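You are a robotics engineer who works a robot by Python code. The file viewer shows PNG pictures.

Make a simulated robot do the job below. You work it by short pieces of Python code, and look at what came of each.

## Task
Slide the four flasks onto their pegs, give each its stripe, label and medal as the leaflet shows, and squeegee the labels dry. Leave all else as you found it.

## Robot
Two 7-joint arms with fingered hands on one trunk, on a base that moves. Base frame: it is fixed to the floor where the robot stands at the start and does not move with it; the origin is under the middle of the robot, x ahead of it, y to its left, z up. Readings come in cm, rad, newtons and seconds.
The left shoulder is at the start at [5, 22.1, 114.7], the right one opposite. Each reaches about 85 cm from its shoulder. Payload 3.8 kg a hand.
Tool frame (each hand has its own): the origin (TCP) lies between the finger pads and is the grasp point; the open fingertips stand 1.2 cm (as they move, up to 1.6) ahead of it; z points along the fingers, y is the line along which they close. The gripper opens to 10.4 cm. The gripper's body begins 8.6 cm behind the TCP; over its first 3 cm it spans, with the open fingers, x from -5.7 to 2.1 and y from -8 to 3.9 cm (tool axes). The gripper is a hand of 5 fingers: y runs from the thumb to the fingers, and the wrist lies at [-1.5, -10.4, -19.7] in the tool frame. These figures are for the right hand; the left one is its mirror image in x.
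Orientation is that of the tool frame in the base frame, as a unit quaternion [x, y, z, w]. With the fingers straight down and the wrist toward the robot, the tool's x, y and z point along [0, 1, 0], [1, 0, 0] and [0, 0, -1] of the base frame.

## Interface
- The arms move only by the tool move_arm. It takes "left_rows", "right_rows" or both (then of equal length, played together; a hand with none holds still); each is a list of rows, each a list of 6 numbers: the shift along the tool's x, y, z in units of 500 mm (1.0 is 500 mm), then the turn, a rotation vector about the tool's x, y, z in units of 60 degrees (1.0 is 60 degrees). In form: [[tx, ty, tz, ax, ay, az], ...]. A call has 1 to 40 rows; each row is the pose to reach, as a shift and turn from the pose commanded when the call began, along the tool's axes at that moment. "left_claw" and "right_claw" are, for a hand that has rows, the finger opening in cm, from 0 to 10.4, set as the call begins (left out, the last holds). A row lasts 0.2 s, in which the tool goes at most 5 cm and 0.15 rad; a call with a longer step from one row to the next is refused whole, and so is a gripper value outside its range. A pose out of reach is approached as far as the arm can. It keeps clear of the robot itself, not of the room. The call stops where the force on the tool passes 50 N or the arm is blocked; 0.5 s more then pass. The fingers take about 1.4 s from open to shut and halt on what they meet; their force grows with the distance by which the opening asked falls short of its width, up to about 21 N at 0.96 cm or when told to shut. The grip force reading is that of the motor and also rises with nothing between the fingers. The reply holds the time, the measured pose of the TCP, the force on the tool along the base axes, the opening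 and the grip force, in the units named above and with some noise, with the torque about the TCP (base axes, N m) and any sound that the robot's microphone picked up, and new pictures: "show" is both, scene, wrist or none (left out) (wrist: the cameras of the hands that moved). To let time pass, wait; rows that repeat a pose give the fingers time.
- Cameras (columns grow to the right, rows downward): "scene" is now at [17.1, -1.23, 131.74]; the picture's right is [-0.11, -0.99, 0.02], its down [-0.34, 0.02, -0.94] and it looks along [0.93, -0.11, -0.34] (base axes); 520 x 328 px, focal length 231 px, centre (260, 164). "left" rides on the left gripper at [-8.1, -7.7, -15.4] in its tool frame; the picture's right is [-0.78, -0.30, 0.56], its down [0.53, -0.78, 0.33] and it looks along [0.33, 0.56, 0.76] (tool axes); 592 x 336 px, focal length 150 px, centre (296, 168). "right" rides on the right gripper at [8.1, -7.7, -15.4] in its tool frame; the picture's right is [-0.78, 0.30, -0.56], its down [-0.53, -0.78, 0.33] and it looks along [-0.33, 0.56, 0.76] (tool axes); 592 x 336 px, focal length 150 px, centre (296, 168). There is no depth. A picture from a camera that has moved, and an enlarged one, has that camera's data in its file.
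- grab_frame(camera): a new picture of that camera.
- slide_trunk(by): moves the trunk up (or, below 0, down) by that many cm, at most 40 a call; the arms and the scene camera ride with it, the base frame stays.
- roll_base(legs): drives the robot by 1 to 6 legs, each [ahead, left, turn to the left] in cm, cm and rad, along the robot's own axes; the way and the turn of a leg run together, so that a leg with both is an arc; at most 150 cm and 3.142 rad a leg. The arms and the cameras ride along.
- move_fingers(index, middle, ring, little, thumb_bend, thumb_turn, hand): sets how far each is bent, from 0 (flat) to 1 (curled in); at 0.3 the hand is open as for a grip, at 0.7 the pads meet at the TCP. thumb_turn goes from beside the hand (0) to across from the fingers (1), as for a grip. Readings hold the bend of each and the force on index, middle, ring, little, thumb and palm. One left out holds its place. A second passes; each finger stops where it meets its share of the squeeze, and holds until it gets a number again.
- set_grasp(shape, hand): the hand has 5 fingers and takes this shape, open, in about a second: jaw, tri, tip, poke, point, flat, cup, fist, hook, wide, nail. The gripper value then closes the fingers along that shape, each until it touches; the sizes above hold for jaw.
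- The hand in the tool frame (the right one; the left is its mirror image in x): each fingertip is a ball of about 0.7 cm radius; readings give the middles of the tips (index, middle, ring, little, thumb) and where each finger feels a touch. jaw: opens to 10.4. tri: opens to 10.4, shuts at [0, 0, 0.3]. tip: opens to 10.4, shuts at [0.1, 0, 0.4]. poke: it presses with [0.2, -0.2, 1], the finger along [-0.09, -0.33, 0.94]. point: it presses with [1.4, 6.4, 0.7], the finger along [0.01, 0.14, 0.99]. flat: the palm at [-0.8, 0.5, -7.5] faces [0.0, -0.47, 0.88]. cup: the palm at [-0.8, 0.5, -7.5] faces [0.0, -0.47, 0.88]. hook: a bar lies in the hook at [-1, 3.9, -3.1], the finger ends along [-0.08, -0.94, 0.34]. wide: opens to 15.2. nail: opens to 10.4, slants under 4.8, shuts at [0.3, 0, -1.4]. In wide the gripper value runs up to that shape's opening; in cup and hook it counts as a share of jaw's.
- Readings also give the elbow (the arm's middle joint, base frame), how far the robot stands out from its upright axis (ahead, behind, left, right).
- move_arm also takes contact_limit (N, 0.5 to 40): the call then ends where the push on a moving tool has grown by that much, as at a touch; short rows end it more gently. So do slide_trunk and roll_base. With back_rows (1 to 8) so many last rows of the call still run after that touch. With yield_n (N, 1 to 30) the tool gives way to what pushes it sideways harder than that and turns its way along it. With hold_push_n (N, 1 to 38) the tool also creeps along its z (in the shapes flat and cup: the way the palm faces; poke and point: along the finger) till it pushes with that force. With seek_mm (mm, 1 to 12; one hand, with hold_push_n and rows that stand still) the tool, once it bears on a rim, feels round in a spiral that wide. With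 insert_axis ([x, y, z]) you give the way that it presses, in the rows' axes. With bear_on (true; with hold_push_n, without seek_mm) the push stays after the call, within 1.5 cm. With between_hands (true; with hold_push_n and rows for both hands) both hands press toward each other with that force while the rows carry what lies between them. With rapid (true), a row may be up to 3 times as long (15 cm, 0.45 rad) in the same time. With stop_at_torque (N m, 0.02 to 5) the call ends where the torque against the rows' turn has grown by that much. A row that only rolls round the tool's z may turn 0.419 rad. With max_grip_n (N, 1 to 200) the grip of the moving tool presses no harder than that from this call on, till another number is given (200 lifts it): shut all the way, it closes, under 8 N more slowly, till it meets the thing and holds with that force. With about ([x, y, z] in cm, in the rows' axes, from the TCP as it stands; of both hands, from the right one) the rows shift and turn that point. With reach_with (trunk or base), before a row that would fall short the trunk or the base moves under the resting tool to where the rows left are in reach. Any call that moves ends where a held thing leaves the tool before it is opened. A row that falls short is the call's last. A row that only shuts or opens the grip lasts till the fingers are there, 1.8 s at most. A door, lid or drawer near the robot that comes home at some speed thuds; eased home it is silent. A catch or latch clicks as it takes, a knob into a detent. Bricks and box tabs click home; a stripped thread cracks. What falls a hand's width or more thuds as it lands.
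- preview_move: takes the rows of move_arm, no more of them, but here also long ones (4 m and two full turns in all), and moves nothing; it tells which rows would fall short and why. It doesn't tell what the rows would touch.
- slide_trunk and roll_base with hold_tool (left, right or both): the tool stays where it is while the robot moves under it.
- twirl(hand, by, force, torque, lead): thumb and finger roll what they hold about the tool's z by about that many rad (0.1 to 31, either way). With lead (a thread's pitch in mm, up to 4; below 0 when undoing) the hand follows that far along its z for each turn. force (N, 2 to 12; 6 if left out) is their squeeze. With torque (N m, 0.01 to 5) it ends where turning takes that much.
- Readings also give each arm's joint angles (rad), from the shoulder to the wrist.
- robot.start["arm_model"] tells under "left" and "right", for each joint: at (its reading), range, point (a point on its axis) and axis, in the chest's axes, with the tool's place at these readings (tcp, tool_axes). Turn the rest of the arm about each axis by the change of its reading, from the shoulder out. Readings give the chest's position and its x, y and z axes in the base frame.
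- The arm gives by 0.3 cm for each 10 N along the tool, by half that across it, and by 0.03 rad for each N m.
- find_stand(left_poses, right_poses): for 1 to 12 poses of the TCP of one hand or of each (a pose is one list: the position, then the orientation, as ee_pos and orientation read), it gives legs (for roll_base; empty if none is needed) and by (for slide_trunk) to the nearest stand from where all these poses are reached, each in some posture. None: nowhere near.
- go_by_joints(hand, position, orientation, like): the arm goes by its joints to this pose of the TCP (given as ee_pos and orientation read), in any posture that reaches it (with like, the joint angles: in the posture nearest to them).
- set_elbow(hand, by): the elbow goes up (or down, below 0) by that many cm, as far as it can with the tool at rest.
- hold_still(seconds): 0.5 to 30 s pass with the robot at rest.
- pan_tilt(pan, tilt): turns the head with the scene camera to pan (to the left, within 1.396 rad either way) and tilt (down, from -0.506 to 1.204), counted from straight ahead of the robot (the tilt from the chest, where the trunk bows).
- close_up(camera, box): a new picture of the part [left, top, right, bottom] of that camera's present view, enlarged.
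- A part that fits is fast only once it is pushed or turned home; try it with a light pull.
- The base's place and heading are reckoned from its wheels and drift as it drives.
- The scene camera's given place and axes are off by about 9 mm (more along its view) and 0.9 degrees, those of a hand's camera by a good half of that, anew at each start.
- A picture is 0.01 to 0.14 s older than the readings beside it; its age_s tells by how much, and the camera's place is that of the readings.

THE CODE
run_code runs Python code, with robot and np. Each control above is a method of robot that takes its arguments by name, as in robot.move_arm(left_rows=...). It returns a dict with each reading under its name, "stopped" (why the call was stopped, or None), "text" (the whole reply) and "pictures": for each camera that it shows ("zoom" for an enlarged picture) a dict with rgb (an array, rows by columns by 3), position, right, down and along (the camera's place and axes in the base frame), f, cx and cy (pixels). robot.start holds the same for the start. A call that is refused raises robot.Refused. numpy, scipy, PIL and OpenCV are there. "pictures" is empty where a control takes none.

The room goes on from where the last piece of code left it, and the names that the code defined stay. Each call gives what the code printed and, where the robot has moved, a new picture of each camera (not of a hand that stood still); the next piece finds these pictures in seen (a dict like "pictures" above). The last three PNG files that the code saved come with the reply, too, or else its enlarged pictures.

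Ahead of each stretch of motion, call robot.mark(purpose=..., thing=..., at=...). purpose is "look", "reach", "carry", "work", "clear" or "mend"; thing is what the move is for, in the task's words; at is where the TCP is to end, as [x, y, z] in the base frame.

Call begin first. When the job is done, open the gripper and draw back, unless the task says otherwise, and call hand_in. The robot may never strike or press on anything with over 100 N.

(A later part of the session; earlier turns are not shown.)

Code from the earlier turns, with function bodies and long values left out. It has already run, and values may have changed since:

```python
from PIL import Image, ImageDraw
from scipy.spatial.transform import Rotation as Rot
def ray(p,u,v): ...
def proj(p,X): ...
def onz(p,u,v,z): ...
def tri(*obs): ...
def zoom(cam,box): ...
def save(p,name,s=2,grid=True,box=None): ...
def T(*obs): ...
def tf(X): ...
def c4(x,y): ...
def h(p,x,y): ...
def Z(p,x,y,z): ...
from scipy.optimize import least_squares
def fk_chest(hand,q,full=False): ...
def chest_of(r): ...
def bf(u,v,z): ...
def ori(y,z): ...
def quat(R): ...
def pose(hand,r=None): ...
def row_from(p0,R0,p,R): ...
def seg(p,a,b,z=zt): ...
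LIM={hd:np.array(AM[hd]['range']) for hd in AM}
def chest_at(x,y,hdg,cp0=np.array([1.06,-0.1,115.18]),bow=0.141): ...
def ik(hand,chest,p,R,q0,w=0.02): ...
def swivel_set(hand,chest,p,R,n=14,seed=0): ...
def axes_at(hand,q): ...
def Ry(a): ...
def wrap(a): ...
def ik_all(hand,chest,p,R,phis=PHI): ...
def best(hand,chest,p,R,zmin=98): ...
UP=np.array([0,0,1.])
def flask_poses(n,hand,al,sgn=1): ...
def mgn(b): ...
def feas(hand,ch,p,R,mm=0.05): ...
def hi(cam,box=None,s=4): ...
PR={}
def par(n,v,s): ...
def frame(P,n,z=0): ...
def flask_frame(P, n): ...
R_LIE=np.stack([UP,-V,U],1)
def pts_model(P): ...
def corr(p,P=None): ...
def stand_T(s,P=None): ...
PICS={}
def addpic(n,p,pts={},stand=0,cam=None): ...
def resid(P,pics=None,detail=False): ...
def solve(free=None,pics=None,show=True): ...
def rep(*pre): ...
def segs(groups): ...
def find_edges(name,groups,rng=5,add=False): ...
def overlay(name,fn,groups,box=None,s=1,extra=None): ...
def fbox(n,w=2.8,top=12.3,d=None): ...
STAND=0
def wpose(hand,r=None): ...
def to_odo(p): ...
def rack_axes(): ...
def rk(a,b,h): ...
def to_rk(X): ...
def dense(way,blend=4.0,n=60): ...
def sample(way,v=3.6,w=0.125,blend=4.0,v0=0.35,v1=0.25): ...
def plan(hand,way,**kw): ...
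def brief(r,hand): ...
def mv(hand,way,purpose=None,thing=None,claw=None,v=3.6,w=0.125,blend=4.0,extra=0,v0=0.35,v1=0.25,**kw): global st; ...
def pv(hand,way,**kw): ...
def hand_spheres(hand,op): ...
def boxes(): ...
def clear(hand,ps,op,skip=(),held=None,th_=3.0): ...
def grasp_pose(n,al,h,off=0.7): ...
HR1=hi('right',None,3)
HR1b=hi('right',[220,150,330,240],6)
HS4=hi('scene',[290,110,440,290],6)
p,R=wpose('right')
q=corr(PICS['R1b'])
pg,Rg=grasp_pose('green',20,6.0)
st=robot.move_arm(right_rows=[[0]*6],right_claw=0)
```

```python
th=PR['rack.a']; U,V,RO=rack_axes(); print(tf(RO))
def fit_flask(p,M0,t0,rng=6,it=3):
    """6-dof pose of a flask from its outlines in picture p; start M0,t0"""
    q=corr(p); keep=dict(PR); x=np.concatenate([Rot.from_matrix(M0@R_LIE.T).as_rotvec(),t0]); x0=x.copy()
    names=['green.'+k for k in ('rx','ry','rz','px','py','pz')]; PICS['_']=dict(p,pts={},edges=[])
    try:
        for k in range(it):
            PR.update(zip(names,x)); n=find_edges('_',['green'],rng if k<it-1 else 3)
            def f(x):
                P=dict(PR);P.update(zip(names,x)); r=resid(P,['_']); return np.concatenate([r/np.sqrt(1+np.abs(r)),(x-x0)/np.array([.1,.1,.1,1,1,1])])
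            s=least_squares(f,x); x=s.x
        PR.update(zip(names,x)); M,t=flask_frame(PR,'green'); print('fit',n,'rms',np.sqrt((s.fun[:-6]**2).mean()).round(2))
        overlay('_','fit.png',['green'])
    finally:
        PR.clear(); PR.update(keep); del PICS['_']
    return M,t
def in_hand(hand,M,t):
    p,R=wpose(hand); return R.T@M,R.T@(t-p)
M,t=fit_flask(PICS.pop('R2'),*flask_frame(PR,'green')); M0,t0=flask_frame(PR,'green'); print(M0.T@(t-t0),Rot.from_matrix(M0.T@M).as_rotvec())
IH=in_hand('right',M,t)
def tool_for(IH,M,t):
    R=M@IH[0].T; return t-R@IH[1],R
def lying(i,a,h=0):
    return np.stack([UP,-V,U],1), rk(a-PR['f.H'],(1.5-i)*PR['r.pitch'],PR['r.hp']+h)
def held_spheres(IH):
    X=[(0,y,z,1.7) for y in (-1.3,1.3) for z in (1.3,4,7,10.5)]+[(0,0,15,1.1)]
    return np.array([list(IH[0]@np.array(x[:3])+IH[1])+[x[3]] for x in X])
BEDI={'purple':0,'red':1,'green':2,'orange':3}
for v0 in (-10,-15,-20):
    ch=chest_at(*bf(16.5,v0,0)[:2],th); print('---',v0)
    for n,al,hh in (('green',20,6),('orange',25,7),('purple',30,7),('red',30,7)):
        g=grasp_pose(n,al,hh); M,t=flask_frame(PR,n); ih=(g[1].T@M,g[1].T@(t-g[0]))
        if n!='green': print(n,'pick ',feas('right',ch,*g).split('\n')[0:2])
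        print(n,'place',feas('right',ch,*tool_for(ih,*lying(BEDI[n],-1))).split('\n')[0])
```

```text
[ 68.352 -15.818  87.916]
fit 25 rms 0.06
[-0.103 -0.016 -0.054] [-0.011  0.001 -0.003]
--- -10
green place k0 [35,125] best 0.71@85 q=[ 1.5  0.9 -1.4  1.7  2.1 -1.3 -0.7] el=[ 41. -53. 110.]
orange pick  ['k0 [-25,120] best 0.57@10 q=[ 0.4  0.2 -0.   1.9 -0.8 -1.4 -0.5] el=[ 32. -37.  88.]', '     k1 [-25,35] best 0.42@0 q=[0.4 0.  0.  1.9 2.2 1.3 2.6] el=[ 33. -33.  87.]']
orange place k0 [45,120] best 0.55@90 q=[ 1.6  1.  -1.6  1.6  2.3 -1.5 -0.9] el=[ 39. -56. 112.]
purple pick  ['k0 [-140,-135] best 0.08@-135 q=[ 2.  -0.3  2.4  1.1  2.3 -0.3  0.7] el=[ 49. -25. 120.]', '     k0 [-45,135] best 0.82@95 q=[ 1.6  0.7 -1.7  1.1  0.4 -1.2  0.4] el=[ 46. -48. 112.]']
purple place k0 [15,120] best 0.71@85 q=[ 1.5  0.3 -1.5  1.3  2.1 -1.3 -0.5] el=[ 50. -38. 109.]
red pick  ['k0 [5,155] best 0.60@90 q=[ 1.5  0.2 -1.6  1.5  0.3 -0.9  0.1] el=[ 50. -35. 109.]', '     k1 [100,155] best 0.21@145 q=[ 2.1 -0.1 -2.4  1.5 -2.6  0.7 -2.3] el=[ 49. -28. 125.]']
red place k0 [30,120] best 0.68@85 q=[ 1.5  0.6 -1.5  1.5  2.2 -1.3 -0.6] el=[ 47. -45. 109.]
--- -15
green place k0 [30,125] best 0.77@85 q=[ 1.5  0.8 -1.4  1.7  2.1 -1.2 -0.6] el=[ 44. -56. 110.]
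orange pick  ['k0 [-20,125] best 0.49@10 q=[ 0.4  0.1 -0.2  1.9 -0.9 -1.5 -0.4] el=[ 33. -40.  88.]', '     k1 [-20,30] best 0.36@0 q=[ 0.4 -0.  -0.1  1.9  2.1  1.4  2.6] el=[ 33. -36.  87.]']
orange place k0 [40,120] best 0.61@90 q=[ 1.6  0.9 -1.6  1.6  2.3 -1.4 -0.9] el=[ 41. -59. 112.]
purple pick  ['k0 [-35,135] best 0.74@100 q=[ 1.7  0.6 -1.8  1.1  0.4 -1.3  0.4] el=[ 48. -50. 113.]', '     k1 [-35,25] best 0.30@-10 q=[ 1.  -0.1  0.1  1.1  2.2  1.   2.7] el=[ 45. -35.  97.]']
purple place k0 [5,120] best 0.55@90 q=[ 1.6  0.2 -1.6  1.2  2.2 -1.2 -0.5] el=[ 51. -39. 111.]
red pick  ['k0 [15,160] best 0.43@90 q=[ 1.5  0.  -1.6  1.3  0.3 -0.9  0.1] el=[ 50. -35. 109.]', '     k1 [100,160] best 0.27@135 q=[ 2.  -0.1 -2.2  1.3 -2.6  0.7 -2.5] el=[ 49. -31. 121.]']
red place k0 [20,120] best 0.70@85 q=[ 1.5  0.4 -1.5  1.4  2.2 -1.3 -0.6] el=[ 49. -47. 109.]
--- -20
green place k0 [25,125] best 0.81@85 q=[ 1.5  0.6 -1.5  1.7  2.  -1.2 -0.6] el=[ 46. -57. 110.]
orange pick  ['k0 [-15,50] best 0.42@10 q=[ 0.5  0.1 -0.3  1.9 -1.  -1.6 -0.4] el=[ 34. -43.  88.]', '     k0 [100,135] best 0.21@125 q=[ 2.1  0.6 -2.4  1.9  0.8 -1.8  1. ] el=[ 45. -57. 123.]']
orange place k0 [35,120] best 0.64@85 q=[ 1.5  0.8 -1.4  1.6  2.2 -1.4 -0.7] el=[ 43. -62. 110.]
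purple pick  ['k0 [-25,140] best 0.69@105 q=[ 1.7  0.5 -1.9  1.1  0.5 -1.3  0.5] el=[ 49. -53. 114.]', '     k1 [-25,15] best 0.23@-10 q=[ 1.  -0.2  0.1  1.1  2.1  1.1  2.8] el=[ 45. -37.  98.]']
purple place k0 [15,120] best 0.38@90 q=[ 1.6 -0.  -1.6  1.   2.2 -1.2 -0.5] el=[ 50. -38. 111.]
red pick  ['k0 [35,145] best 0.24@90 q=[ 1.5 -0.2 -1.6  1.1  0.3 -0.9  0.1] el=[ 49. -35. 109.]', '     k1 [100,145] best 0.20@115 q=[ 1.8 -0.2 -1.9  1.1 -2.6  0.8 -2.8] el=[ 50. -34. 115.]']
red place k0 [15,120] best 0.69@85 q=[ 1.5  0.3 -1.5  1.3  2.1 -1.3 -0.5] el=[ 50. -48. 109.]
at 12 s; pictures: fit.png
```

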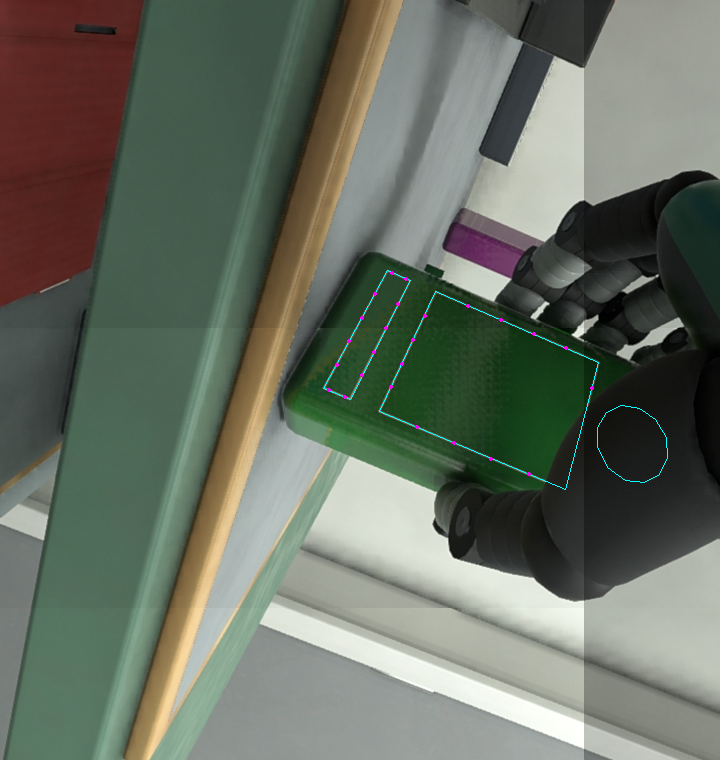

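```python
def Rz(a): return Rot.from_euler('z',a).as_matrix()
ST1=(bf(16.5,-11,0),th)
def local_to_now(p,R,STn):  # pose that will be (p,R) after the drive
    M=Rz(STn[1]).T; return M@(p-STn[0]),M@R
hov=tool_for(IH,*lying(2,-2.8,8))
hov0=local_to_now(*hov,ST1); print(hov0)
p0,R0_=wpose('right'); lift=[(p0+UP*4,R0_,2),(p0+UP*9-np.array([8,1,0]),R0_)]
ch=chest_of(st); bq=best('right',ch,*hov0); print(bq)
q0,e=ik('right',ch,*lift[-1],np.array(st['right_joint angles'])); print(q0,e)
def jpath(hand,q0,q1,n=20):
    cp,cR=chest_of(st); M,t=stand_T(STAND); out=[]
    for s in np.linspace(0,1,n):
        p,R=fk_chest(hand,q0+(q1-q0)*s); out.append((M@(cp+cR@p)+t,M@cR@R))
    return out
JP=jpath('right',q0,bq[3]); print(np.array([p for p,R in JP])[::2].round()); clear('right',JP,5.6,skip=['green'],held=held_spheres(IH),th_=10)
ps=pv('right',lift); clear('right',ps,5.6,skip=['green'],held=held_spheres(IH))
pl,Rl=wpose('left')
lway=[(np.array([42,22,112.]),Rz(0.3)@Rl,10),(np.array([29,42,110.]),Rz(0.7)@Rl,10),(np.array([24,58,105.]),Rz(1.0)@Rl)]
ps=pv('left',lway); clear('left',ps,10.4,th_=10)
for w_ in lway: print(feas('left',ch,w_[0],w_[1]))
```

```text
(array([39.332, -9.48 , 99.552]), array([[-0.941, -0.01 , -0.338],
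       [-0.01 ,  1.   , -0.   ],
       [ 0.338,  0.003, -0.941]]))
(np.float64(0.65), 85, np.int64(0), array([ 1.65,  0.93, -1.41,  1.83,  2.21, -1.36, -0.59]), array([  9., -50., 114.]))
[-0.373  1.834  0.333  2.423  0.102 -0.828  0.376] 0.000570107425149104
[[ 53. -27. 103.]
 [ 52. -34. 101.]
 [ 51. -37.  98.]
 [ 50. -38.  95.]
 [ 48. -35.  92.]
 [ 47. -30.  91.]
 [ 46. -25.  91.]
 [ 45. -19.  92.]
 [ 43. -15.  95.]
 [ 40. -11.  98.]]
clearance {'table': (2.6, 12, [-2.8, 3.6, 0.0]), 'beds': (7.2, 15, [-8.6, -0.2, -2.3])}
6 rows: every row is in reach
clearance {'table': (1.2, 0, [4.3, -1.3, 2.3])}
20 rows: every row is in reach
clearance {'leaflet': (-1.5, 9, [2.8, 6.3, -2.0])}
k0 [80,105] best 0.24@90 q=[ 2.2  1.2 -1.4  2.3  1.4 -1.7  1.3] el=[ 33.  39. 121.]
     k1 [80,105] best 0.24@90 q=[ 2.2  1.2 -1.4  2.3 -1.7  1.7 -1.8] el=[ 33.  39. 121.]
     k2 [90,140] best 0.24@95 q=[-0.8  2.   1.5  2.3  1.5 -1.7  1.3] el=[ 32.  40. 123.]
     k3 [90,140] best 0.24@95 q=[-0.8  2.   1.5  2.3 -1.7  1.7 -1.8] el=[ 32.  40. 123.]

k0 [-160,-65] best 0.25@-115 q=[ 2.1 -0.1  1.4  2.3 -1.4 -1.3 -1.3] el=[ 37.   9. 126.]
     k0 [35,60] best 0.24@50 q=[-0.8  0.8  1.6  2.3  1.1 -1.8  0.7] el=[  7.  46. 105.]
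     k1 [-160,-65] best 0.25@-115 q=[ 2.1 -0.1  1.4  2.3  1.8  1.3  1.9] el=[ 37.   9. 126.]
     k1 [35,60] best 0.24@50 q=[-0.8  0.8  1.6  2.3 -2.1  1.8 -2.4] el=[  7.  46. 105.]
     k2 [35,95] best 0.25@55 q=[ 2.2  2.3 -1.4  2.3  1.1 -1.7  0.8] el=[  6.  47. 107.]
     k3 [35,95] best 0.25@55 q=[ 2.2  2.3 -1.4  2.3 -2.   1.7 -2.4] el=[  6.  47. 107.]
at 12 s; pictures: scene
```

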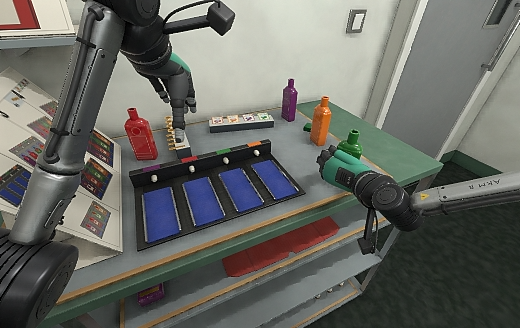

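```python
def arm_clear(hand,qs,ch,th_=10,skip=()):
    B=boxes(); res={}
    for i,q in enumerate(qs):
        P=fk_chest(hand,q,True)[2]@ch[1].T+ch[0]
        X=np.array([P[1]+(P[3]-P[1])*s for s in (0.4,0.7,1)]+[P[3]+(P[5]-P[3])*s for s in (0.25,0.5,0.75)]); rad=np.array([5,5,7,4.5,4.5,4.5])
        for n,(M,c,hs) in B.items():
            if any(n.startswith(s) for s in skip): continue
            d=np.abs((X-c)@M)-hs; dist=np.linalg.norm(np.maximum(d,0),axis=1)+np.minimum(d.max(1),0)-rad; j=np.argmin(dist)
            if dist[j]<res.get(n,(th_,))[0]: res[n]=(round(float(dist[j]),1),i,int(j))
    print('arm clearance',res)
ql0=np.array(st['left_joint angles'])
for pk in ([46,36,126],[42,40,126],[50,30,128]):
    Rk=Rz(0.3)@Ry(-0.45)@Rl; print(pk,feas('left',ch,np.array(pk),Rk).split('\n')[0])
    Q,mg,el=ik_all('left',ch,np.array(pk),Rk,np.radians([75.])); q1=Q[0,0]; print(q1,mg[0,0],el)
    JP=jpath('left',ql0,q1); clear('left',JP,10.4,th_=12); arm_clear('left',[ql0+(q1-ql0)*s for s in np.linspace(0,1,15)],ch)
    arm_clear('left',[q1],chest_at(*ST1[0][:2],th),15)
hov=tool_for(IH,*lying(2,-2.8,13)); hov0=local_to_now(*hov,ST1)
lift=[(p0+UP*5,R0_,2),(p0+UP*13-np.array([6,2,0]),R0_)]
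bq=best('right',ch,*hov0); print(bq); q0,e=ik('right',ch,*lift[-1],np.array(st['right_joint angles'])); print(q0,e)
JP=jpath('right',q0,bq[3]); clear('right',JP,5.6,skip=['green'],held=held_spheres(IH),th_=15); pv('right',lift);
```

```text
[46, 36, 126] k0 [35,70] best 0.38@65 q=[ 2.2  1.4 -1.2  2.1  1.2 -1.6  0.9] el=[ 27.  44. 119.]
[-3.053  1.401 -2.314  2.133  1.266 -1.452  0.904] -1.9008692944020589 [[  7.548  50.547 121.59 ]]
clearance {'table': (-5.0, 3, [1.5, -5.5, -13.5]), 'rackwall': (6.6, 1, [4.3, 6.0, -1.6]), 'beds': (-1.4, 2, [4.3, 4.3, -6.5]), 'leaflet': (7.8, 19, [-0.0, -6.0, 0.3])}
arm clearance {'table': (3.6, 1, 2), 'leaflet': (3.9, 0, 2), 'beds': (5.9, 2, 5)}
arm clearance {}
[42, 40, 126] k0 [30,55] best 0.34@50 q=[ 0.7  1.5  0.4  2.2  1.2 -1.6  0.7] el=[ 25.  46. 115.]
[-2.07   1.241  2.978  2.174  1.444 -1.286  0.801] -0.9178622012117041 [[ -0.292  49.926 122.334]]
clearance {'rackwall': (1.2, 3, [-0.6, 6.3, -1.6]), 'table': (-3.1, 7, [4.3, 6.3, -5.6]), 'beds': (1.5, 3, [-0.6, 6.0, 0.4]), 'stripes': (9.8, 2, [-0.6, 6.0, 0.4]), 'red': (11.2, 2, [-0.6, 6.3, -3.6]), 'leaflet': (-2.4, 4, [1.5, -10.4, -19.7])}
arm clearance {'table': (3.7, 2, 2), 'leaflet': (-1.1, 2, 5)}
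arm clearance {}
[50, 30, 128] k0 [50,90] best 0.41@80 q=[ 2.4  1.2 -1.5  2.   1.1 -1.6  1. ] el=[ 31.  40. 123.]
[ 2.194  1.172 -1.24   2.013  1.093 -1.66   0.961] 0.34665293771770145 [[ 17.062  47.954 121.91 ]]
clearance {}
arm clearance {'table': (8.9, 0, 2), 'leaflet': (0.8, 5, 2)}
arm clearance {'leaflet': (14.2, 0, 4)}
(np.float64(0.61), 105, np.int64(1), array([ 2.22,  0.88, -1.96,  1.81, -0.57,  1.25,  2.39]), array([  8., -48., 124.]))
[-0.2    1.927  0.275  2.354  0.266 -0.738  0.355] 0.0009305189715278886
clearance {'table': (12.5, 0, [4.3, -1.3, 2.3]), 'beds': (14.7, 19, [-8.6, -0.2, -2.3])}
7 rows: every row is in reach
at 12 s; pictures: scene
```

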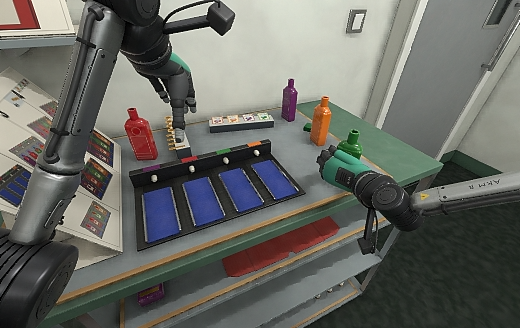

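```python
def all_spheres(hand,q,ch,op=10.4):
    p,R,P=fk_chest(hand,q,True); P=P@ch[1].T+ch[0]; S=hand_spheres(hand,op); X=(ch[0]+ch[1]@p)+S[:,:3]@(ch[1]@R).T
    A=np.array([P[1]+(P[3]-P[1])*s for s in (0.4,0.7,1)]+[P[3]+(P[5]-P[3])*s for s in (0.25,0.5,0.75)])
    return np.vstack([X,A]),np.concatenate([S[:,3],[5,5,7,4.5,4.5,4.5]])
def mind(X,rad,B):
    return min(float((np.linalg.norm(np.maximum(np.abs((X-c)@M)-hs,0),axis=1)-rad).min()) for M,c,hs in B.values())
B=boxes(); B['shelf']=(frame(PR,'rack')[0],rk(24,90,40),np.array([12,65,3.]))
rng=np.random.default_rng(1); cand=[]; ch1=chest_at(*ST1[0][:2],th); lo,hi_=LIM['left'].T
for i in range(3000):
    q=ql0+rng.normal(size=7)*np.array([.7,.5,.6,.3,.3,.4,.2])+np.array([0,.4,0,0,0,.6,0])
    if np.min(np.minimum(q-lo,hi_-q))<0.3: continue
    X,rad=all_spheres('left',q,ch1); Xt=np.stack([X@U,X@V,X[:,2]],1)
    if np.any((Xt[:,0]>35)&(Xt[:,1]-rad<14)): continue
    if mind(X,rad,B)<6: continue
    d=min(mind(*all_spheres('left',ql0+(q-ql0)*s,ch),B) for s in np.linspace(0.1,1,10))
    if d<3.5: continue
    d2=min(mind(*all_spheres('left',q,chest_at(*(ST1[0][:2]*s),th*s)),B) for s in (0.25,0.5,0.75))
    if d2<5: continue
    p,R=fk_chest('left',q); cand.append((np.linalg.norm((q-ql0)*[1,1,.8,.8,.4,.4,.3]),d,q,ch[0]+ch[1]@p,ch[1]@R[:,2]))
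cand.sort(key=lambda c:c[0])
for c in cand[:8]: print(round(c[0],2),round(c[1],1),c[2].round(2),c[3].round(),c[4].round(2))
```

```text
at 12 s; pictures: none, as the robot has not moved
```

```python
print(mind(*all_spheres('left',ql0,ch),B))
cand=[]; cnt=np.zeros(5)
for i in range(12000):
    q=lo+0.3+(hi_-lo-0.6)*rng.random(7); q[4:]=ql0[4:]+rng.normal(size=3)*[.4,.5,.2]+[0,.8,0]
    if np.min(np.minimum(q-lo,hi_-q))<0.3 or q[1]>1.45 or abs(q[2])>1.8: continue
    cnt[0]+=1
    X,rad=all_spheres('left',q,ch1); Xt=np.stack([X@U,X@V,X[:,2]],1)
    if np.any((Xt[:,0]>38)&(Xt[:,1]-rad<12)): continue
    cnt[1]+=1
    if mind(X,rad,B)<6: continue
    cnt[2]+=1
    d=min(mind(*all_spheres('left',ql0+(q-ql0)*s,ch),B) for s in np.linspace(0.1,1,10))
    if d<2.5: continue
    cnt[3]+=1
    d2=min(mind(*all_spheres('left',q,chest_at(*(ST1[0][:2]*s),th*s)),B) for s in (0.25,0.5,0.75))
    if d2<5: continue
    p,R=fk_chest('left',q); cand.append((np.linalg.norm((q-ql0)*[1,1,.8,.8,.4,.4,.3]),d,q,ch[0]+ch[1]@p,ch[1]@R[:,2]))
cand.sort(key=lambda c:c[0]); print(cnt)
for c in cand[:12]: print(round(c[0],2),round(c[1],1),c[2].round(2),c[3].round(),c[4].round(2))
```

```text
3.878012524776592
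[5273. 3862. 2527.   96.    0.]
1.14 2.5 [ 1.06  0.92  0.33  2.16  0.22 -1.11  0.45] [ 41.  48. 148.] [ 0.9   0.44 -0.04]
1.18 3.0 [ 2.2   0.27  0.17  1.91 -0.1  -1.13  0.63] [ 13.  39. 174.] [0.72 0.04 0.7 ]
1.23 2.9 [ 2.22  0.3   0.22  1.78 -0.16 -0.93  0.75] [ 13.  45. 176.] [0.63 0.09 0.77]
1.25 2.6 [ 2.11  0.32  0.43  1.82  1.1  -1.04  0.5 ] [ 10.  33. 171.] [ 0.27 -0.79  0.56]
1.25 2.8 [ 1.1   0.9   0.63  2.19  0.15 -1.36  0.37] [ 29.  58. 147.] [ 0.78  0.61 -0.11]
1.31 2.5 [ 2.3   0.44  0.03  2.2   1.03 -1.29  0.65] [  2.  12. 161.] [ 0.58 -0.76  0.29]
1.34 2.7 [ 2.18  0.36  0.09  0.76  0.35 -1.11  0.66] [ 62.  40. 162.] [ 0.85 -0.51 -0.16]
1.35 2.8 [ 2.43  0.41 -0.25  2.19  0.58 -1.24  0.29] [  3.   9. 166.] [ 0.71 -0.34  0.62]
1.37 2.8 [ 2.25  0.32  0.43  2.14  0.85 -1.09  0.52] [ -5.  31. 165.] [ 0.26 -0.61  0.75]
1.39 2.6 [ 2.24  0.44 -0.57  0.59  0.07 -1.36  0.51] [ 64.  49. 148.] [ 0.57  0.26 -0.78]
1.4 2.5 [ 2.19  0.39  0.11  0.63  0.41 -1.27  0.46] [ 64.  40. 154.] [ 0.72 -0.56 -0.4 ]
1.42 2.7 [ 2.52  0.45 -0.04  1.66  0.31 -1.08  0.07] [  6.  34. 180.] [0.75 0.11 0.66]
at 12 s; pictures: none, as the robot has not moved
```

```python
cand=[]
for i in range(2500):
    pk=np.array([rng.uniform(42,62),rng.uniform(5,35),rng.uniform(126,140)]); Rk=Rz(rng.uniform(-0.5,0.3))@Ry(-rng.uniform(0,0.6))@Rl
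    s=ik_all('left',ch,pk,Rk,np.radians([rng.uniform(50,120)]))
    if s is None or s[1][0,0]<0.3: continue
    q=s[0][0,0]
    X,rad=all_spheres('left',q,ch1); Xt=np.stack([X@U,X@V,X[:,2]],1)
    if np.any((Xt[:,0]>38)&(Xt[:,1]-rad<10)&(Xt[:,2]-rad<127)): continue
    if mind(X,rad,B)<7: continue
    d=min(mind(*all_spheres('left',ql0+(q-ql0)*s,ch),B) for s in np.linspace(0.1,1,10))
    cand.append((-d,np.linalg.norm((q-ql0)*[1,1,.8,.8,.4,.4,.3]),q,pk,Rk))
cand.sort(key=lambda c:c[0])
for c in cand[:12]: print(round(c[0],2),round(c[1],1),c[2].round(2),c[3].round(),c[4][:,2].round(2))
```

```text
-3.71 1.9 [ 2.52  0.14 -1.67  0.52  1.65 -1.66  0.45] [ 60.  13. 138.] [ 0.03  0.   -1.  ]
-3.66 1.6 [ 2.42  0.14 -1.35  0.81  1.29 -1.66  0.7 ] [ 59.   5. 138.] [ 0.19  0.02 -0.98]
-3.55 1.9 [ 2.59  0.24 -1.71  0.97  1.55 -1.58  0.87] [ 58.   8. 138.] [ 0.22  0.04 -0.98]
-3.54 2.2 [ 2.65  0.27 -2.03  0.65  1.88 -1.45  0.44] [ 62.  20. 140.] [ 0.17  0.03 -0.98]
-3.53 2.0 [ 2.55  0.25 -1.77  0.76  2.02 -1.24  0.15] [ 62.   6. 139.] [ 0.25 -0.12 -0.96]
-3.48 2.0 [ 2.61  0.28 -1.79  0.97  1.94 -1.52  0.51] [ 55.   6. 135.] [ 0.01 -0.   -1.  ]
-3.47 1.8 [ 2.54  0.28 -1.66  0.9   1.67 -1.37  0.53] [ 61.   7. 139.] [ 0.26 -0.04 -0.97]
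-3.45 1.7 [ 2.51  0.29 -1.67  1.11  1.32 -1.52  1.01] [ 61.   9. 136.] [ 0.35  0.09 -0.93]
-3.44 1.7 [ 2.42  0.26 -1.29  0.72  1.62 -1.63  0.15] [ 57.   9. 139.] [ 0.09 -0.04 -0.99]
-3.43 1.8 [ 2.49  0.28 -1.49  0.7   1.51 -1.68  0.43] [ 59.  16. 139.] [ 0.08  0.   -1.  ]
-3.42 1.8 [ 2.51  0.3  -1.56  0.82  1.54 -1.54  0.52] [ 60.  13. 140.] [ 0.2   0.   -0.98]
-3.4 1.8 [ 2.51  0.31 -1.63  0.99  1.74 -1.44  0.51] [ 58.   6. 135.] [ 0.14 -0.03 -0.99]
at 12 s; pictures: none, as the robot has not moved
```

```python
pk=np.array([57,12,134.]); Rk=Ry(-0.3)@Rl
Q,mg,el=ik_all('left',ch,pk,Rk,np.radians([85.])); qk=Q[0,0]; print(qk,mg[0,0],el)
d=min(mind(*all_spheres('left',ql0+(qk-ql0)*s,ch),B) for s in np.linspace(0.1,1,10)); print(d, mind(*all_spheres('left',qk,ch1),B))
assert d>2.5
def gbj(hand,p,R,q,purpose,thing):
    global st
    M,t=stand_T(STAND); po=to_odo(p)
    robot.mark(purpose=purpose,thing=thing,at=[float(x) for x in po.round(1)])
    st=robot.go_by_joints(hand=hand,position=[float(x) for x in po],orientation=quat(M.T@R),like=[float(x) for x in q]); brief(st,hand)
gbj('left',pk,Rk,qk,'clear','left hand, to free the rack')
mv('right',lift,'carry','green flask')
Q,mg,el=ik_all('right',chest_of(st),*hov0,np.radians([85.])); qh=Q[0,0]; print(qh,mg[0,0])
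JP=jpath('right',np.array(st['right_joint angles']),qh); clear('right',JP,5.6,skip=['green'],held=held_spheres(IH),th_=15); print(np.array([p for p,R in JP])[::2].round())
```

```text
[ 2.245  0.545 -1.218  1.412  1.203 -1.635  0.792] 0.37172071852795696 [[ 27.401  34.902 128.88 ]]
2.33391449041377 6.720426859748152
Traceback (most recent call last):
  File "code38", line 5, in <module>
    assert d>2.5
           ^^^^^
AssertionError
at 12 s; pictures: none, as the robot has not moved
```

```python
pk=np.array([56,8,135.]); Rk=Ry(-0.22)@Rl
Q,mg,el=ik_all('left',ch,pk,Rk,np.radians([100.])); qk=Q[0,0]; print(qk,mg[0,0],el)
d=min(mind(*all_spheres('left',ql0+(qk-ql0)*s,ch),B) for s in np.linspace(0.1,1,10)); print(d, mind(*all_spheres('left',qk,ch1),B))
assert d>2.8 and mg[0,0]>0.2
def gbj(hand,p,R,q,purpose,thing):
    global st
    M,t=stand_T(STAND); po=to_odo(p)
    robot.mark(purpose=purpose,thing=thing,at=[float(x) for x in po.round(1)])
    st=robot.go_by_joints(hand=hand,position=[float(x) for x in po],orientation=quat(M.T@R),like=[float(x) for x in q]); brief(st,hand)
gbj('left',pk,Rk,qk,'clear','left hand, to free the rack')
mv('right',lift,'carry','green flask')
Q,mg,el=ik_all('right',chest_of(st),*hov0,np.radians([85.])); qh=Q[0,0]; print(qh,mg[0,0])
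JP=jpath('right',np.array(st['right_joint angles']),qh); clear('right',JP,5.6,skip=['green'],held=held_spheres(IH),th_=15); print(np.array([p for p,R in JP])[::2].round())
```

```text
[ 2.418  0.425 -1.423  1.259  1.407 -1.603  0.82 ] 0.4039236675698741 [[ 26.054  31.506 132.965]]
3.071338027168446 10.173435204042523
t=14.4 stop=None left rk=[-12.99   4.33  46.94] F=[-0.8, 0.2, 0.0] T=[0.03, 0.03, -0.01] w=10.38 gf=0.1 ff=[0.0, 0.0, 0.0, 0.0, 0.0, 0.0] el=[ 35.  21. 133.] q=[2.445, 0.429, -1.471, 1.258, 1.443, -1.576, 0.82]
   | right_touch: [[0.6, 2.87, 0.45], [-1.03, 2.75, 0.45], [-2.92, 2.85, 0.03], [-4.35, 2.87, -1.15], [0.03, -2.99, 0.28]]
t=16.3 stop=None right rk=[-26.41 -29.4   18.86] F=[-0.1, 0.3, -1.7] T=[-0.03, -0.01, -0.04] w=4.85 gf=20.8 ff=[10.7, 5.7, 2.3, 2.1, 20.9, 0.0] el=[ -4. -46. 132.] q=[-0.086, 2.213, 0.089, 2.354, 0.11, -0.686, 0.757]
   | right_touch: [[0.64, 2.95, 0.42], [-1.03, 2.86, 0.43], [-2.72, 2.78, 0.05], [-4.21, 2.68, -1.23], [0.1, -2.94, 0.33]]
   | right joints allow a turn about the tool's z of: [1.571, -0.349]
   rows 7 err [-0.2  -0.   -0.15] [ 0.005 -0.     0.001]
[ 1.76   0.909 -1.401  1.799  2.285 -1.421 -0.549] 0.5770880801420923
clearance {'table': (6.5, 12, [-1.1, 3.6, 0.4]), 'beds': (9.9, 14, [-2.8, 3.6, 0.0])}
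[[ 55. -28. 107.]
 [ 54. -37. 108.]
 [ 52. -43. 106.]
 [ 50. -45. 102.]
 [ 49. -43.  98.]
 [ 49. -37.  96.]
 [ 48. -30.  95.]
 [ 46. -23.  96.]
 [ 44. -16.  99.]
 [ 41. -11. 103.]]
at 16 s; pictures: scene, right, left
```

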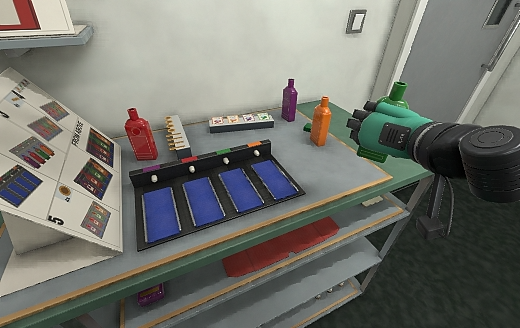

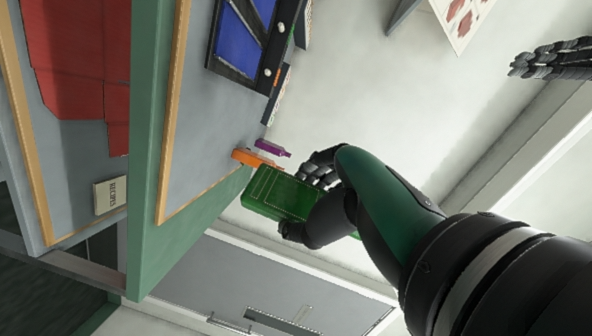

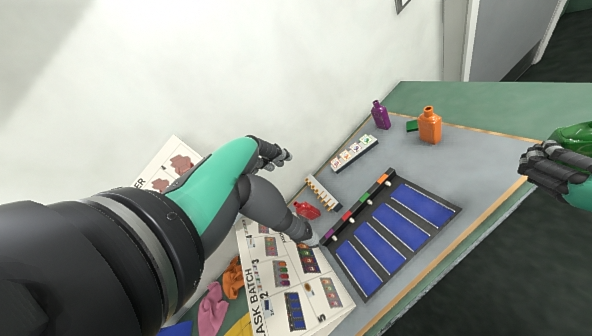

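```python
LF=hi('scene',[0,60,130,290],6); save(LF,'a.png',s=1,grid=False)
LF2=hi('left',[230,215,350,336],6); Image.fromarray(LF2['rgb']).rotate(-85,expand=True,resample=Image.BICUBIC).resize((1200,1200)).save('b.png')
addpic('L1',hi('left',[290,90,470,310],5)); addpic('S5',hi('scene',[115,70,345,260],6))
overlay('L1','c.png',['t0','t1','t2','t3','b0','b1','b2','b3','orange','purple','S0','S1','S2','S3'])
```

```text
at 16 s; pictures: a.png, b.png, c.png
```

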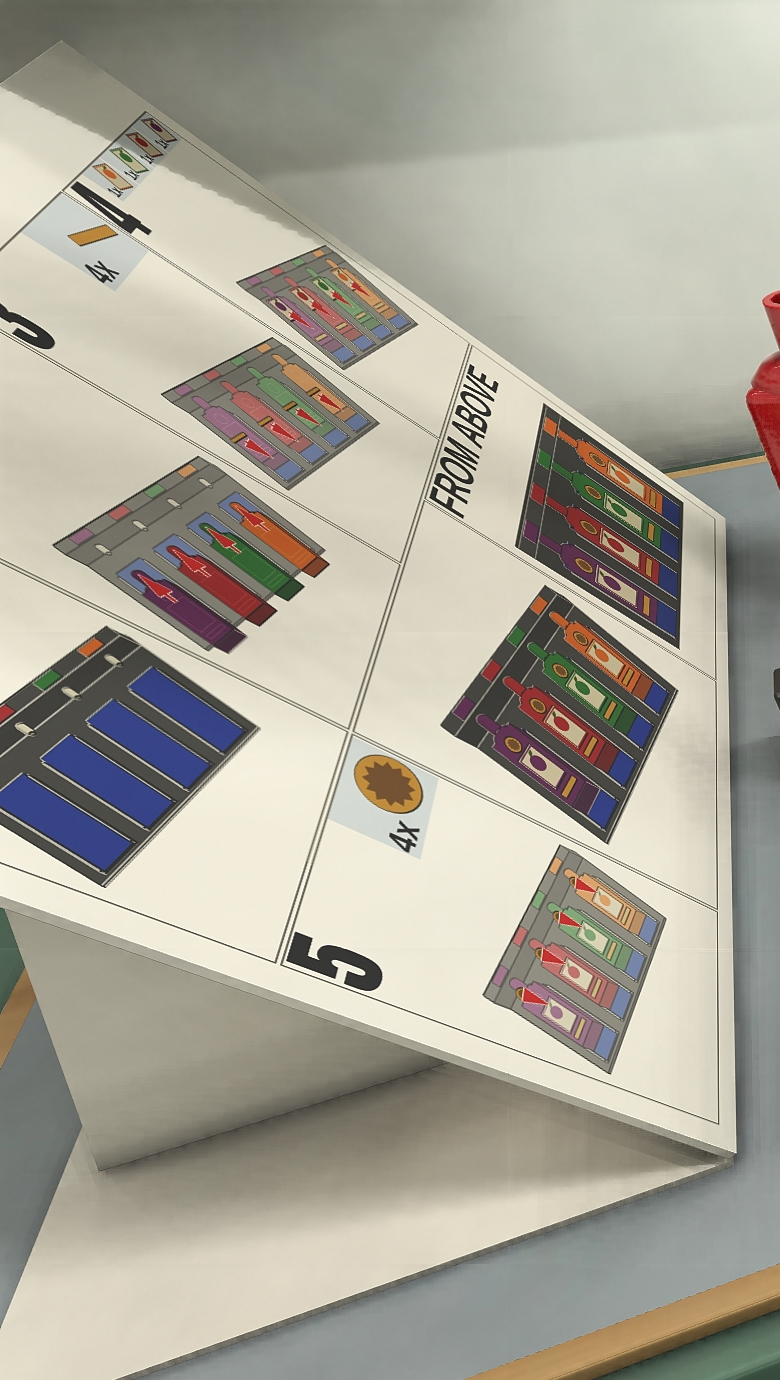

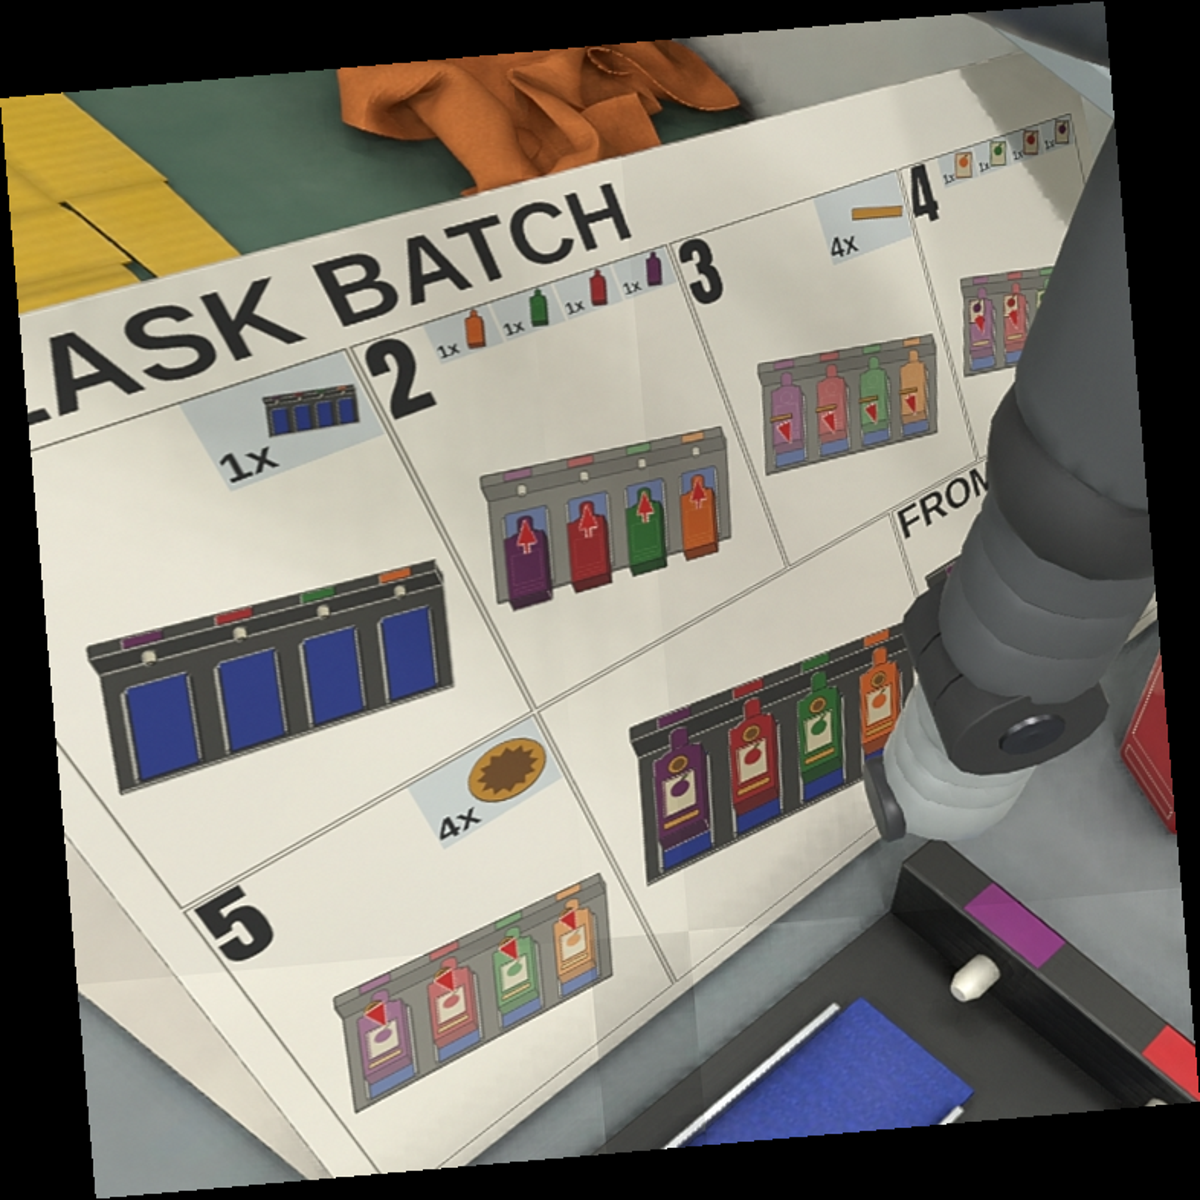

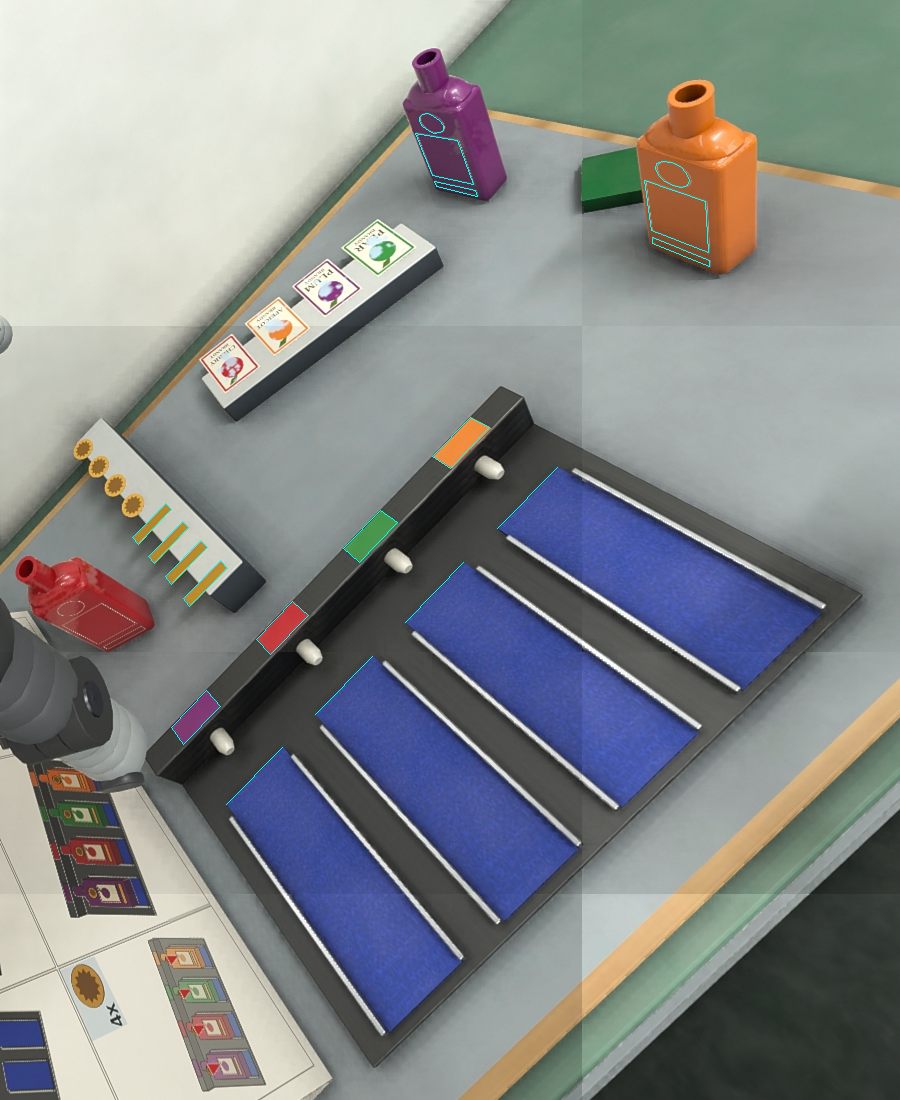

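```python
PICS['L1']['pts']={'LBR3':(380,220),'LFR3':(418,241),'LFL3':(380,275),'LBL3':(341,252),'LBR0':(234,335),'LFR0':(260,364),'LFL0':(224,394),'LBL0':(199,364),'M3':(84,449),'M2':(99,466),'M1':(116,485),'M0':(133,504),'red.mouth':(26,569),'orange.mouth':(692,95),'purple.mouth':(428,58),'lbFR':(443,266),'lbFL':(236,421),'sq0':(582,212)}
print(find_edges('L1',['t0','t1','t2','t3','b0','b1','b2','b3','orange','purple','S0','S1','S2','S3'],3),find_edges('S5',['t0','t1','t2','t3','b0','b1','b2','b3','orange','purple','red','S0','S1','S2','S3'],3))
solve(); rep('scene','right','left','z0','rack','r.','red','orange','purple','l','s')
U,V,RO=rack_axes(); th=PR['rack.a']
gbj('right',*hov0,qh,'carry','green flask')
```

```text
116 183
S3 ({}, 0.97)
S3_e (143, 0.21)
S2 ({}, 0.61)
S2_e (28, 0.12)
L0 ({}, 1.03)
L0_e (105, 0.2)
R0 ({'peg3': [1.0, 4.0], 'peg2': [-0.2, 3.5], 'green.lTR': [-0.6, 3.7]}, 1.47)
R0_e (23, 0.31)
S1a ({}, 0.37)
S1a_e (41, 0.13)
S1b ({}, 0.76)
R1 ({}, 1.23)
R1b ({}, 0.5)
R1b_e (36, 0.13)
L1 ({'LFR3': [-1.3, 5.4], 'LBL3': [0.8, -3.8]}, 1.7)
L1_e (116, 0.22)
S5_e (183, 0.14)
scene.tx=-0.290±0.066; scene.rx=0.000±0.001; scene.ty=-0.794±0.045; scene.ry=-0.010±0.001; scene.tz=0.394±0.030; scene.rz=-0.005±0.001; left.tx=0.027±0.060; left.rx=0.001±0.001; left.ty=0.532±0.036; left.ry=0.007±0.001; left.tz=-0.849±0.062; left.rz=-0.000±0.001; right.tx=0.090±0.060; right.rx=0.005±0.001; right.ty=-0.401±0.062; right.ry=-0.008±0.001; right.tz=0.146±0.064; right.rz=0.001±0.001; z0=87.872±0.107; rack.x=69.686±0.080; rack.y=8.401±0.085; rack.a=0.347±0.001; r.pitch=9.501±0.013; r.tw=2.010±0.007; r.wt=1.625±0.018; r.hw=5.034±0.092; r.af=3.625±0.029; r.an=18.772±0.064; r.bw=3.016±0.019; r.hb=1.225±0.094; r.rf=4.682±0.043; r.rn=18.727±0.038; r.rb=3.255±0.013; r.hr=1.742±0.096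; r.pl=1.739±0.069; r.hp=2.945±0.106; r.pn=19.342±0.059; r.pw=19.457±0.044; r.ph=0.742±0.107; orange.x=82.867±0.118; orange.y=-26.724±0.081; orange.a=1.792±0.005; purple.x=101.134±0.144; purple.y=-20.012±0.097; purple.a=1.976±0.008; red.x=77.472±0.078; red.y=27.660±0.108; red.a=3.158±0.009; lab.x=96.912±0.168; lab.y=-1.159±0.102; lab.a=0.133±0.005; l.pitch=5.803±0.020; l.w=2.084±0.023; l.l=2.822±0.048; l.h=3.157±0.113; sb.x=74.949±0.087; sb.y=17.483±0.101; sb.a=0.330±0.002; s.pitch=2.700±0.012; s.w=0.468±0.012; s.l=2.198±0.008; s.h=5.022±0.096; s.m0=11.289±0.143; s.mp=3.279±0.076; s.mb=0.187±0.053; s.mr=1.250±1.000
Traceback (most recent call last):
  File "code41", line 6, in <module>
    gbj('right',*hov0,qh,'carry','green flask')
    ~~~^^^^^^^^^^^^^^^^^^^^^^^^^^^^^^^^^^^^^^^^
  File "code39", line 10, in gbj
    st=robot.go_by_joints(hand=hand,position=[float(x) for x in po],orientation=quat(M.T@R),like=[float(x) for x in q]); brief(st,hand)
Refused: it found no way there; nothing moved
at 16 s; pictures: scene
```

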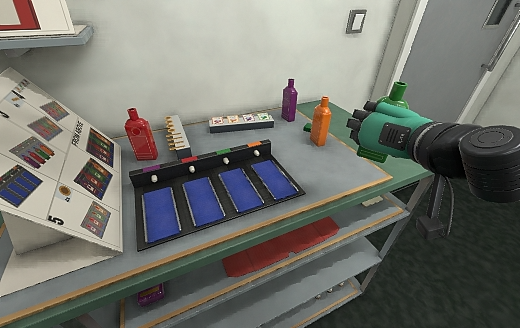

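```python
qc=np.array(st['right_joint angles']); ch=chest_of(st); pc,Rc=wpose('right'); out=[]
for x in (39,44):
  for y in (-10,-16,-22,-28):
    for z in (98,101,104,108):
      for sw in (70,85,100,115):
        s=ik_all('right',ch,np.array([x,y,z]),hov0[1],np.radians([sw]))
        if s is None: continue
        for k in (0,1):
            if s[1][0,k]<0.25: continue
            q=s[0][0,k]; P=np.array([p for p,R in jpath('right',qc,q,12)]); e=np.array([x,y,z]); d=(e-pc)/np.linalg.norm(e-pc)
            dev=np.linalg.norm((P-pc)-np.outer((P-pc)@d,d),axis=1).max(); dip=min(z,pc[2])-P[:,2].min()
            out.append((round(dip,1),round(dev,1),x,y,z,sw,k,round(P[:,2].min(),1),q.round(2)))
for o in sorted([o for o in out if o[0]<4.5 and o[1]<19],key=lambda o:(o[6],-o[3],-o[7]))[:25]: print(*o)
pv('right',[hov0]); pv('right',[hov0,local_to_now(*tool_for(IH,*lying(2,0,0)),ST1)]);
```

```text
-0.1 5.7 39 -10 108 70 1 106.9 [ 1.53  0.83 -1.01  1.78 -0.98  1.62  2.74]
-0.1 5.3 39 -10 108 85 1 106.9 [ 1.84  0.91 -1.4   1.78 -0.8   1.47  2.62]
-0.1 6.2 39 -10 108 100 1 106.9 [ 2.19  0.9  -1.83  1.78 -0.59  1.34  2.47]
-0.1 7.8 39 -10 108 115 1 106.9 [ 2.48  0.81 -2.2   1.78 -0.37  1.25  2.29]
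-0.1 5.9 44 -10 108 70 1 106.9 [ 1.59  0.73 -1.08  1.55 -1.    1.67  2.63]
-0.1 4.7 44 -10 108 85 1 106.9 [ 1.85  0.79 -1.43  1.55 -0.81  1.53  2.52]
-0.1 5.1 44 -10 108 100 1 106.9 [ 2.12  0.78 -1.8   1.55 -0.6   1.42  2.39]
-0.1 6.3 44 -10 108 115 1 106.9 [ 2.36  0.7  -2.14  1.55 -0.37  1.34  2.24]
0.0 4.8 39 -10 104 70 1 104.0 [ 1.43  0.85 -1.    1.82 -1.04  1.58  2.7 ]
0.0 4.8 39 -10 104 85 1 104.0 [ 1.75  0.93 -1.4   1.82 -0.86  1.42  2.58]
0.0 6.0 39 -10 104 100 1 104.0 [ 2.11  0.92 -1.84  1.82 -0.65  1.28  2.44]
-0.0 7.9 39 -10 104 115 1 104.0 [ 2.41  0.82 -2.22  1.82 -0.42  1.18  2.26]
0.0 4.4 44 -10 104 70 1 104.0 [ 1.5   0.75 -1.07  1.59 -1.06  1.62  2.59]
0.0 3.8 44 -10 104 85 1 104.0 [ 1.76  0.81 -1.43  1.59 -0.86  1.48  2.49]
-0.0 4.8 44 -10 104 100 1 104.0 [ 2.05  0.8  -1.81  1.59 -0.65  1.36  2.36]
0.4 6.2 44 -10 104 115 1 103.6 [ 2.29  0.72 -2.15  1.59 -0.41  1.27  2.2 ]
0.0 4.2 39 -10 101 70 1 101.0 [ 1.35  0.86 -1.    1.84 -1.09  1.55  2.66]
0.0 4.4 39 -10 101 85 1 101.0 [ 1.68  0.94 -1.41  1.84 -0.91  1.38  2.55]
0.0 6.0 39 -10 101 100 1 101.0 [ 2.05  0.93 -1.85  1.84 -0.7   1.24  2.41]
-0.0 8.1 39 -10 101 115 1 101.0 [ 2.36  0.83 -2.23  1.84 -0.46  1.13  2.24]
0.0 3.3 44 -10 101 70 1 101.0 [ 1.43  0.76 -1.07  1.61 -1.1   1.59  2.56]
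0.0 3.5 44 -10 101 85 1 101.0 [ 1.7   0.82 -1.43  1.61 -0.9   1.44  2.46]
-0.0 4.8 44 -10 101 100 1 101.0 [ 1.99  0.81 -1.81  1.61 -0.68  1.31  2.34]
0.0 6.2 44 -10 101 115 1 101.0 [ 2.24  0.73 -2.16  1.61 -0.44  1.22  2.18]
0.0 3.6 39 -10 98 70 1 98.0 [ 1.28  0.87 -1.    1.85 -1.14  1.52  2.62]
16 rows: every row is in reach
19 rows: every row is in reach
at 16 s; pictures: scene
```

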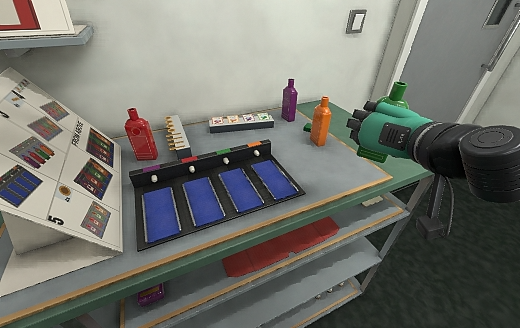

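```python
ST1=(bf(16.5,-11,0),th)
hov=tool_for(IH,*lying(2,-2.8,8)); hov0=local_to_now(*hov,ST1)
ps=pv('right',[hov0]); clear('right',ps,5.6,skip=['green'],held=held_spheres(IH),th_=10)
mv('right',[hov0],'carry','green flask')
print(st['stands out'],st['chest position'])
pv('right',[local_to_now(*tool_for(IH,*lying(2,-2.8,0)),ST1),local_to_now(*tool_for(IH,*lying(2,0,0)),ST1)]);
```

```text
16 rows: every row is in reach
clearance {'table': (9.8, 15, [-4.4, 1.2, -0.8])}
t=20.1 stop=None right rk=[-34.6   -6.57  11.94] F=[0.4, -0.5, -1.6] T=[0.03, -0.01, 0.04] w=4.78 gf=21.1 ff=[10.7, 5.4, 2.0, 2.9, 21.1, 0.0] el=[  8. -48. 125.] q=[-0.857, 2.316, 0.955, 1.822, 2.649, -1.115, -0.897]
   | right_touch: [[0.53, 2.77, 0.38], [-1.1, 2.77, 0.39], [-2.73, 2.78, -0.01], [-4.34, 2.68, -1.3], [0.02, -3.04, 0.23]]
   | right joints allow a turn about the tool's z of: [2.269, -0.873]
   rows 16 err [ 0.01 -0.08  0.28] [ 0.002  0.003 -0.001]
[63.2, 31.6, 38.6, 49.8] [1.08, 0.08, 115.1]
5 rows: every row is in reach
at 20 s; pictures: scene, right
```

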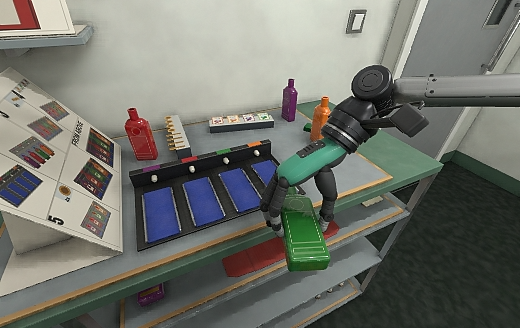

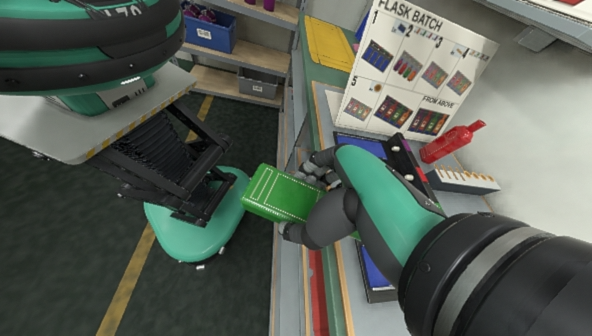

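```python
HP=hi('right',[0,20,330,290],3); save(HP,'a.png',s=1.3); qP=corr(HP)
```

```text
at 20 s; pictures: a.png
```

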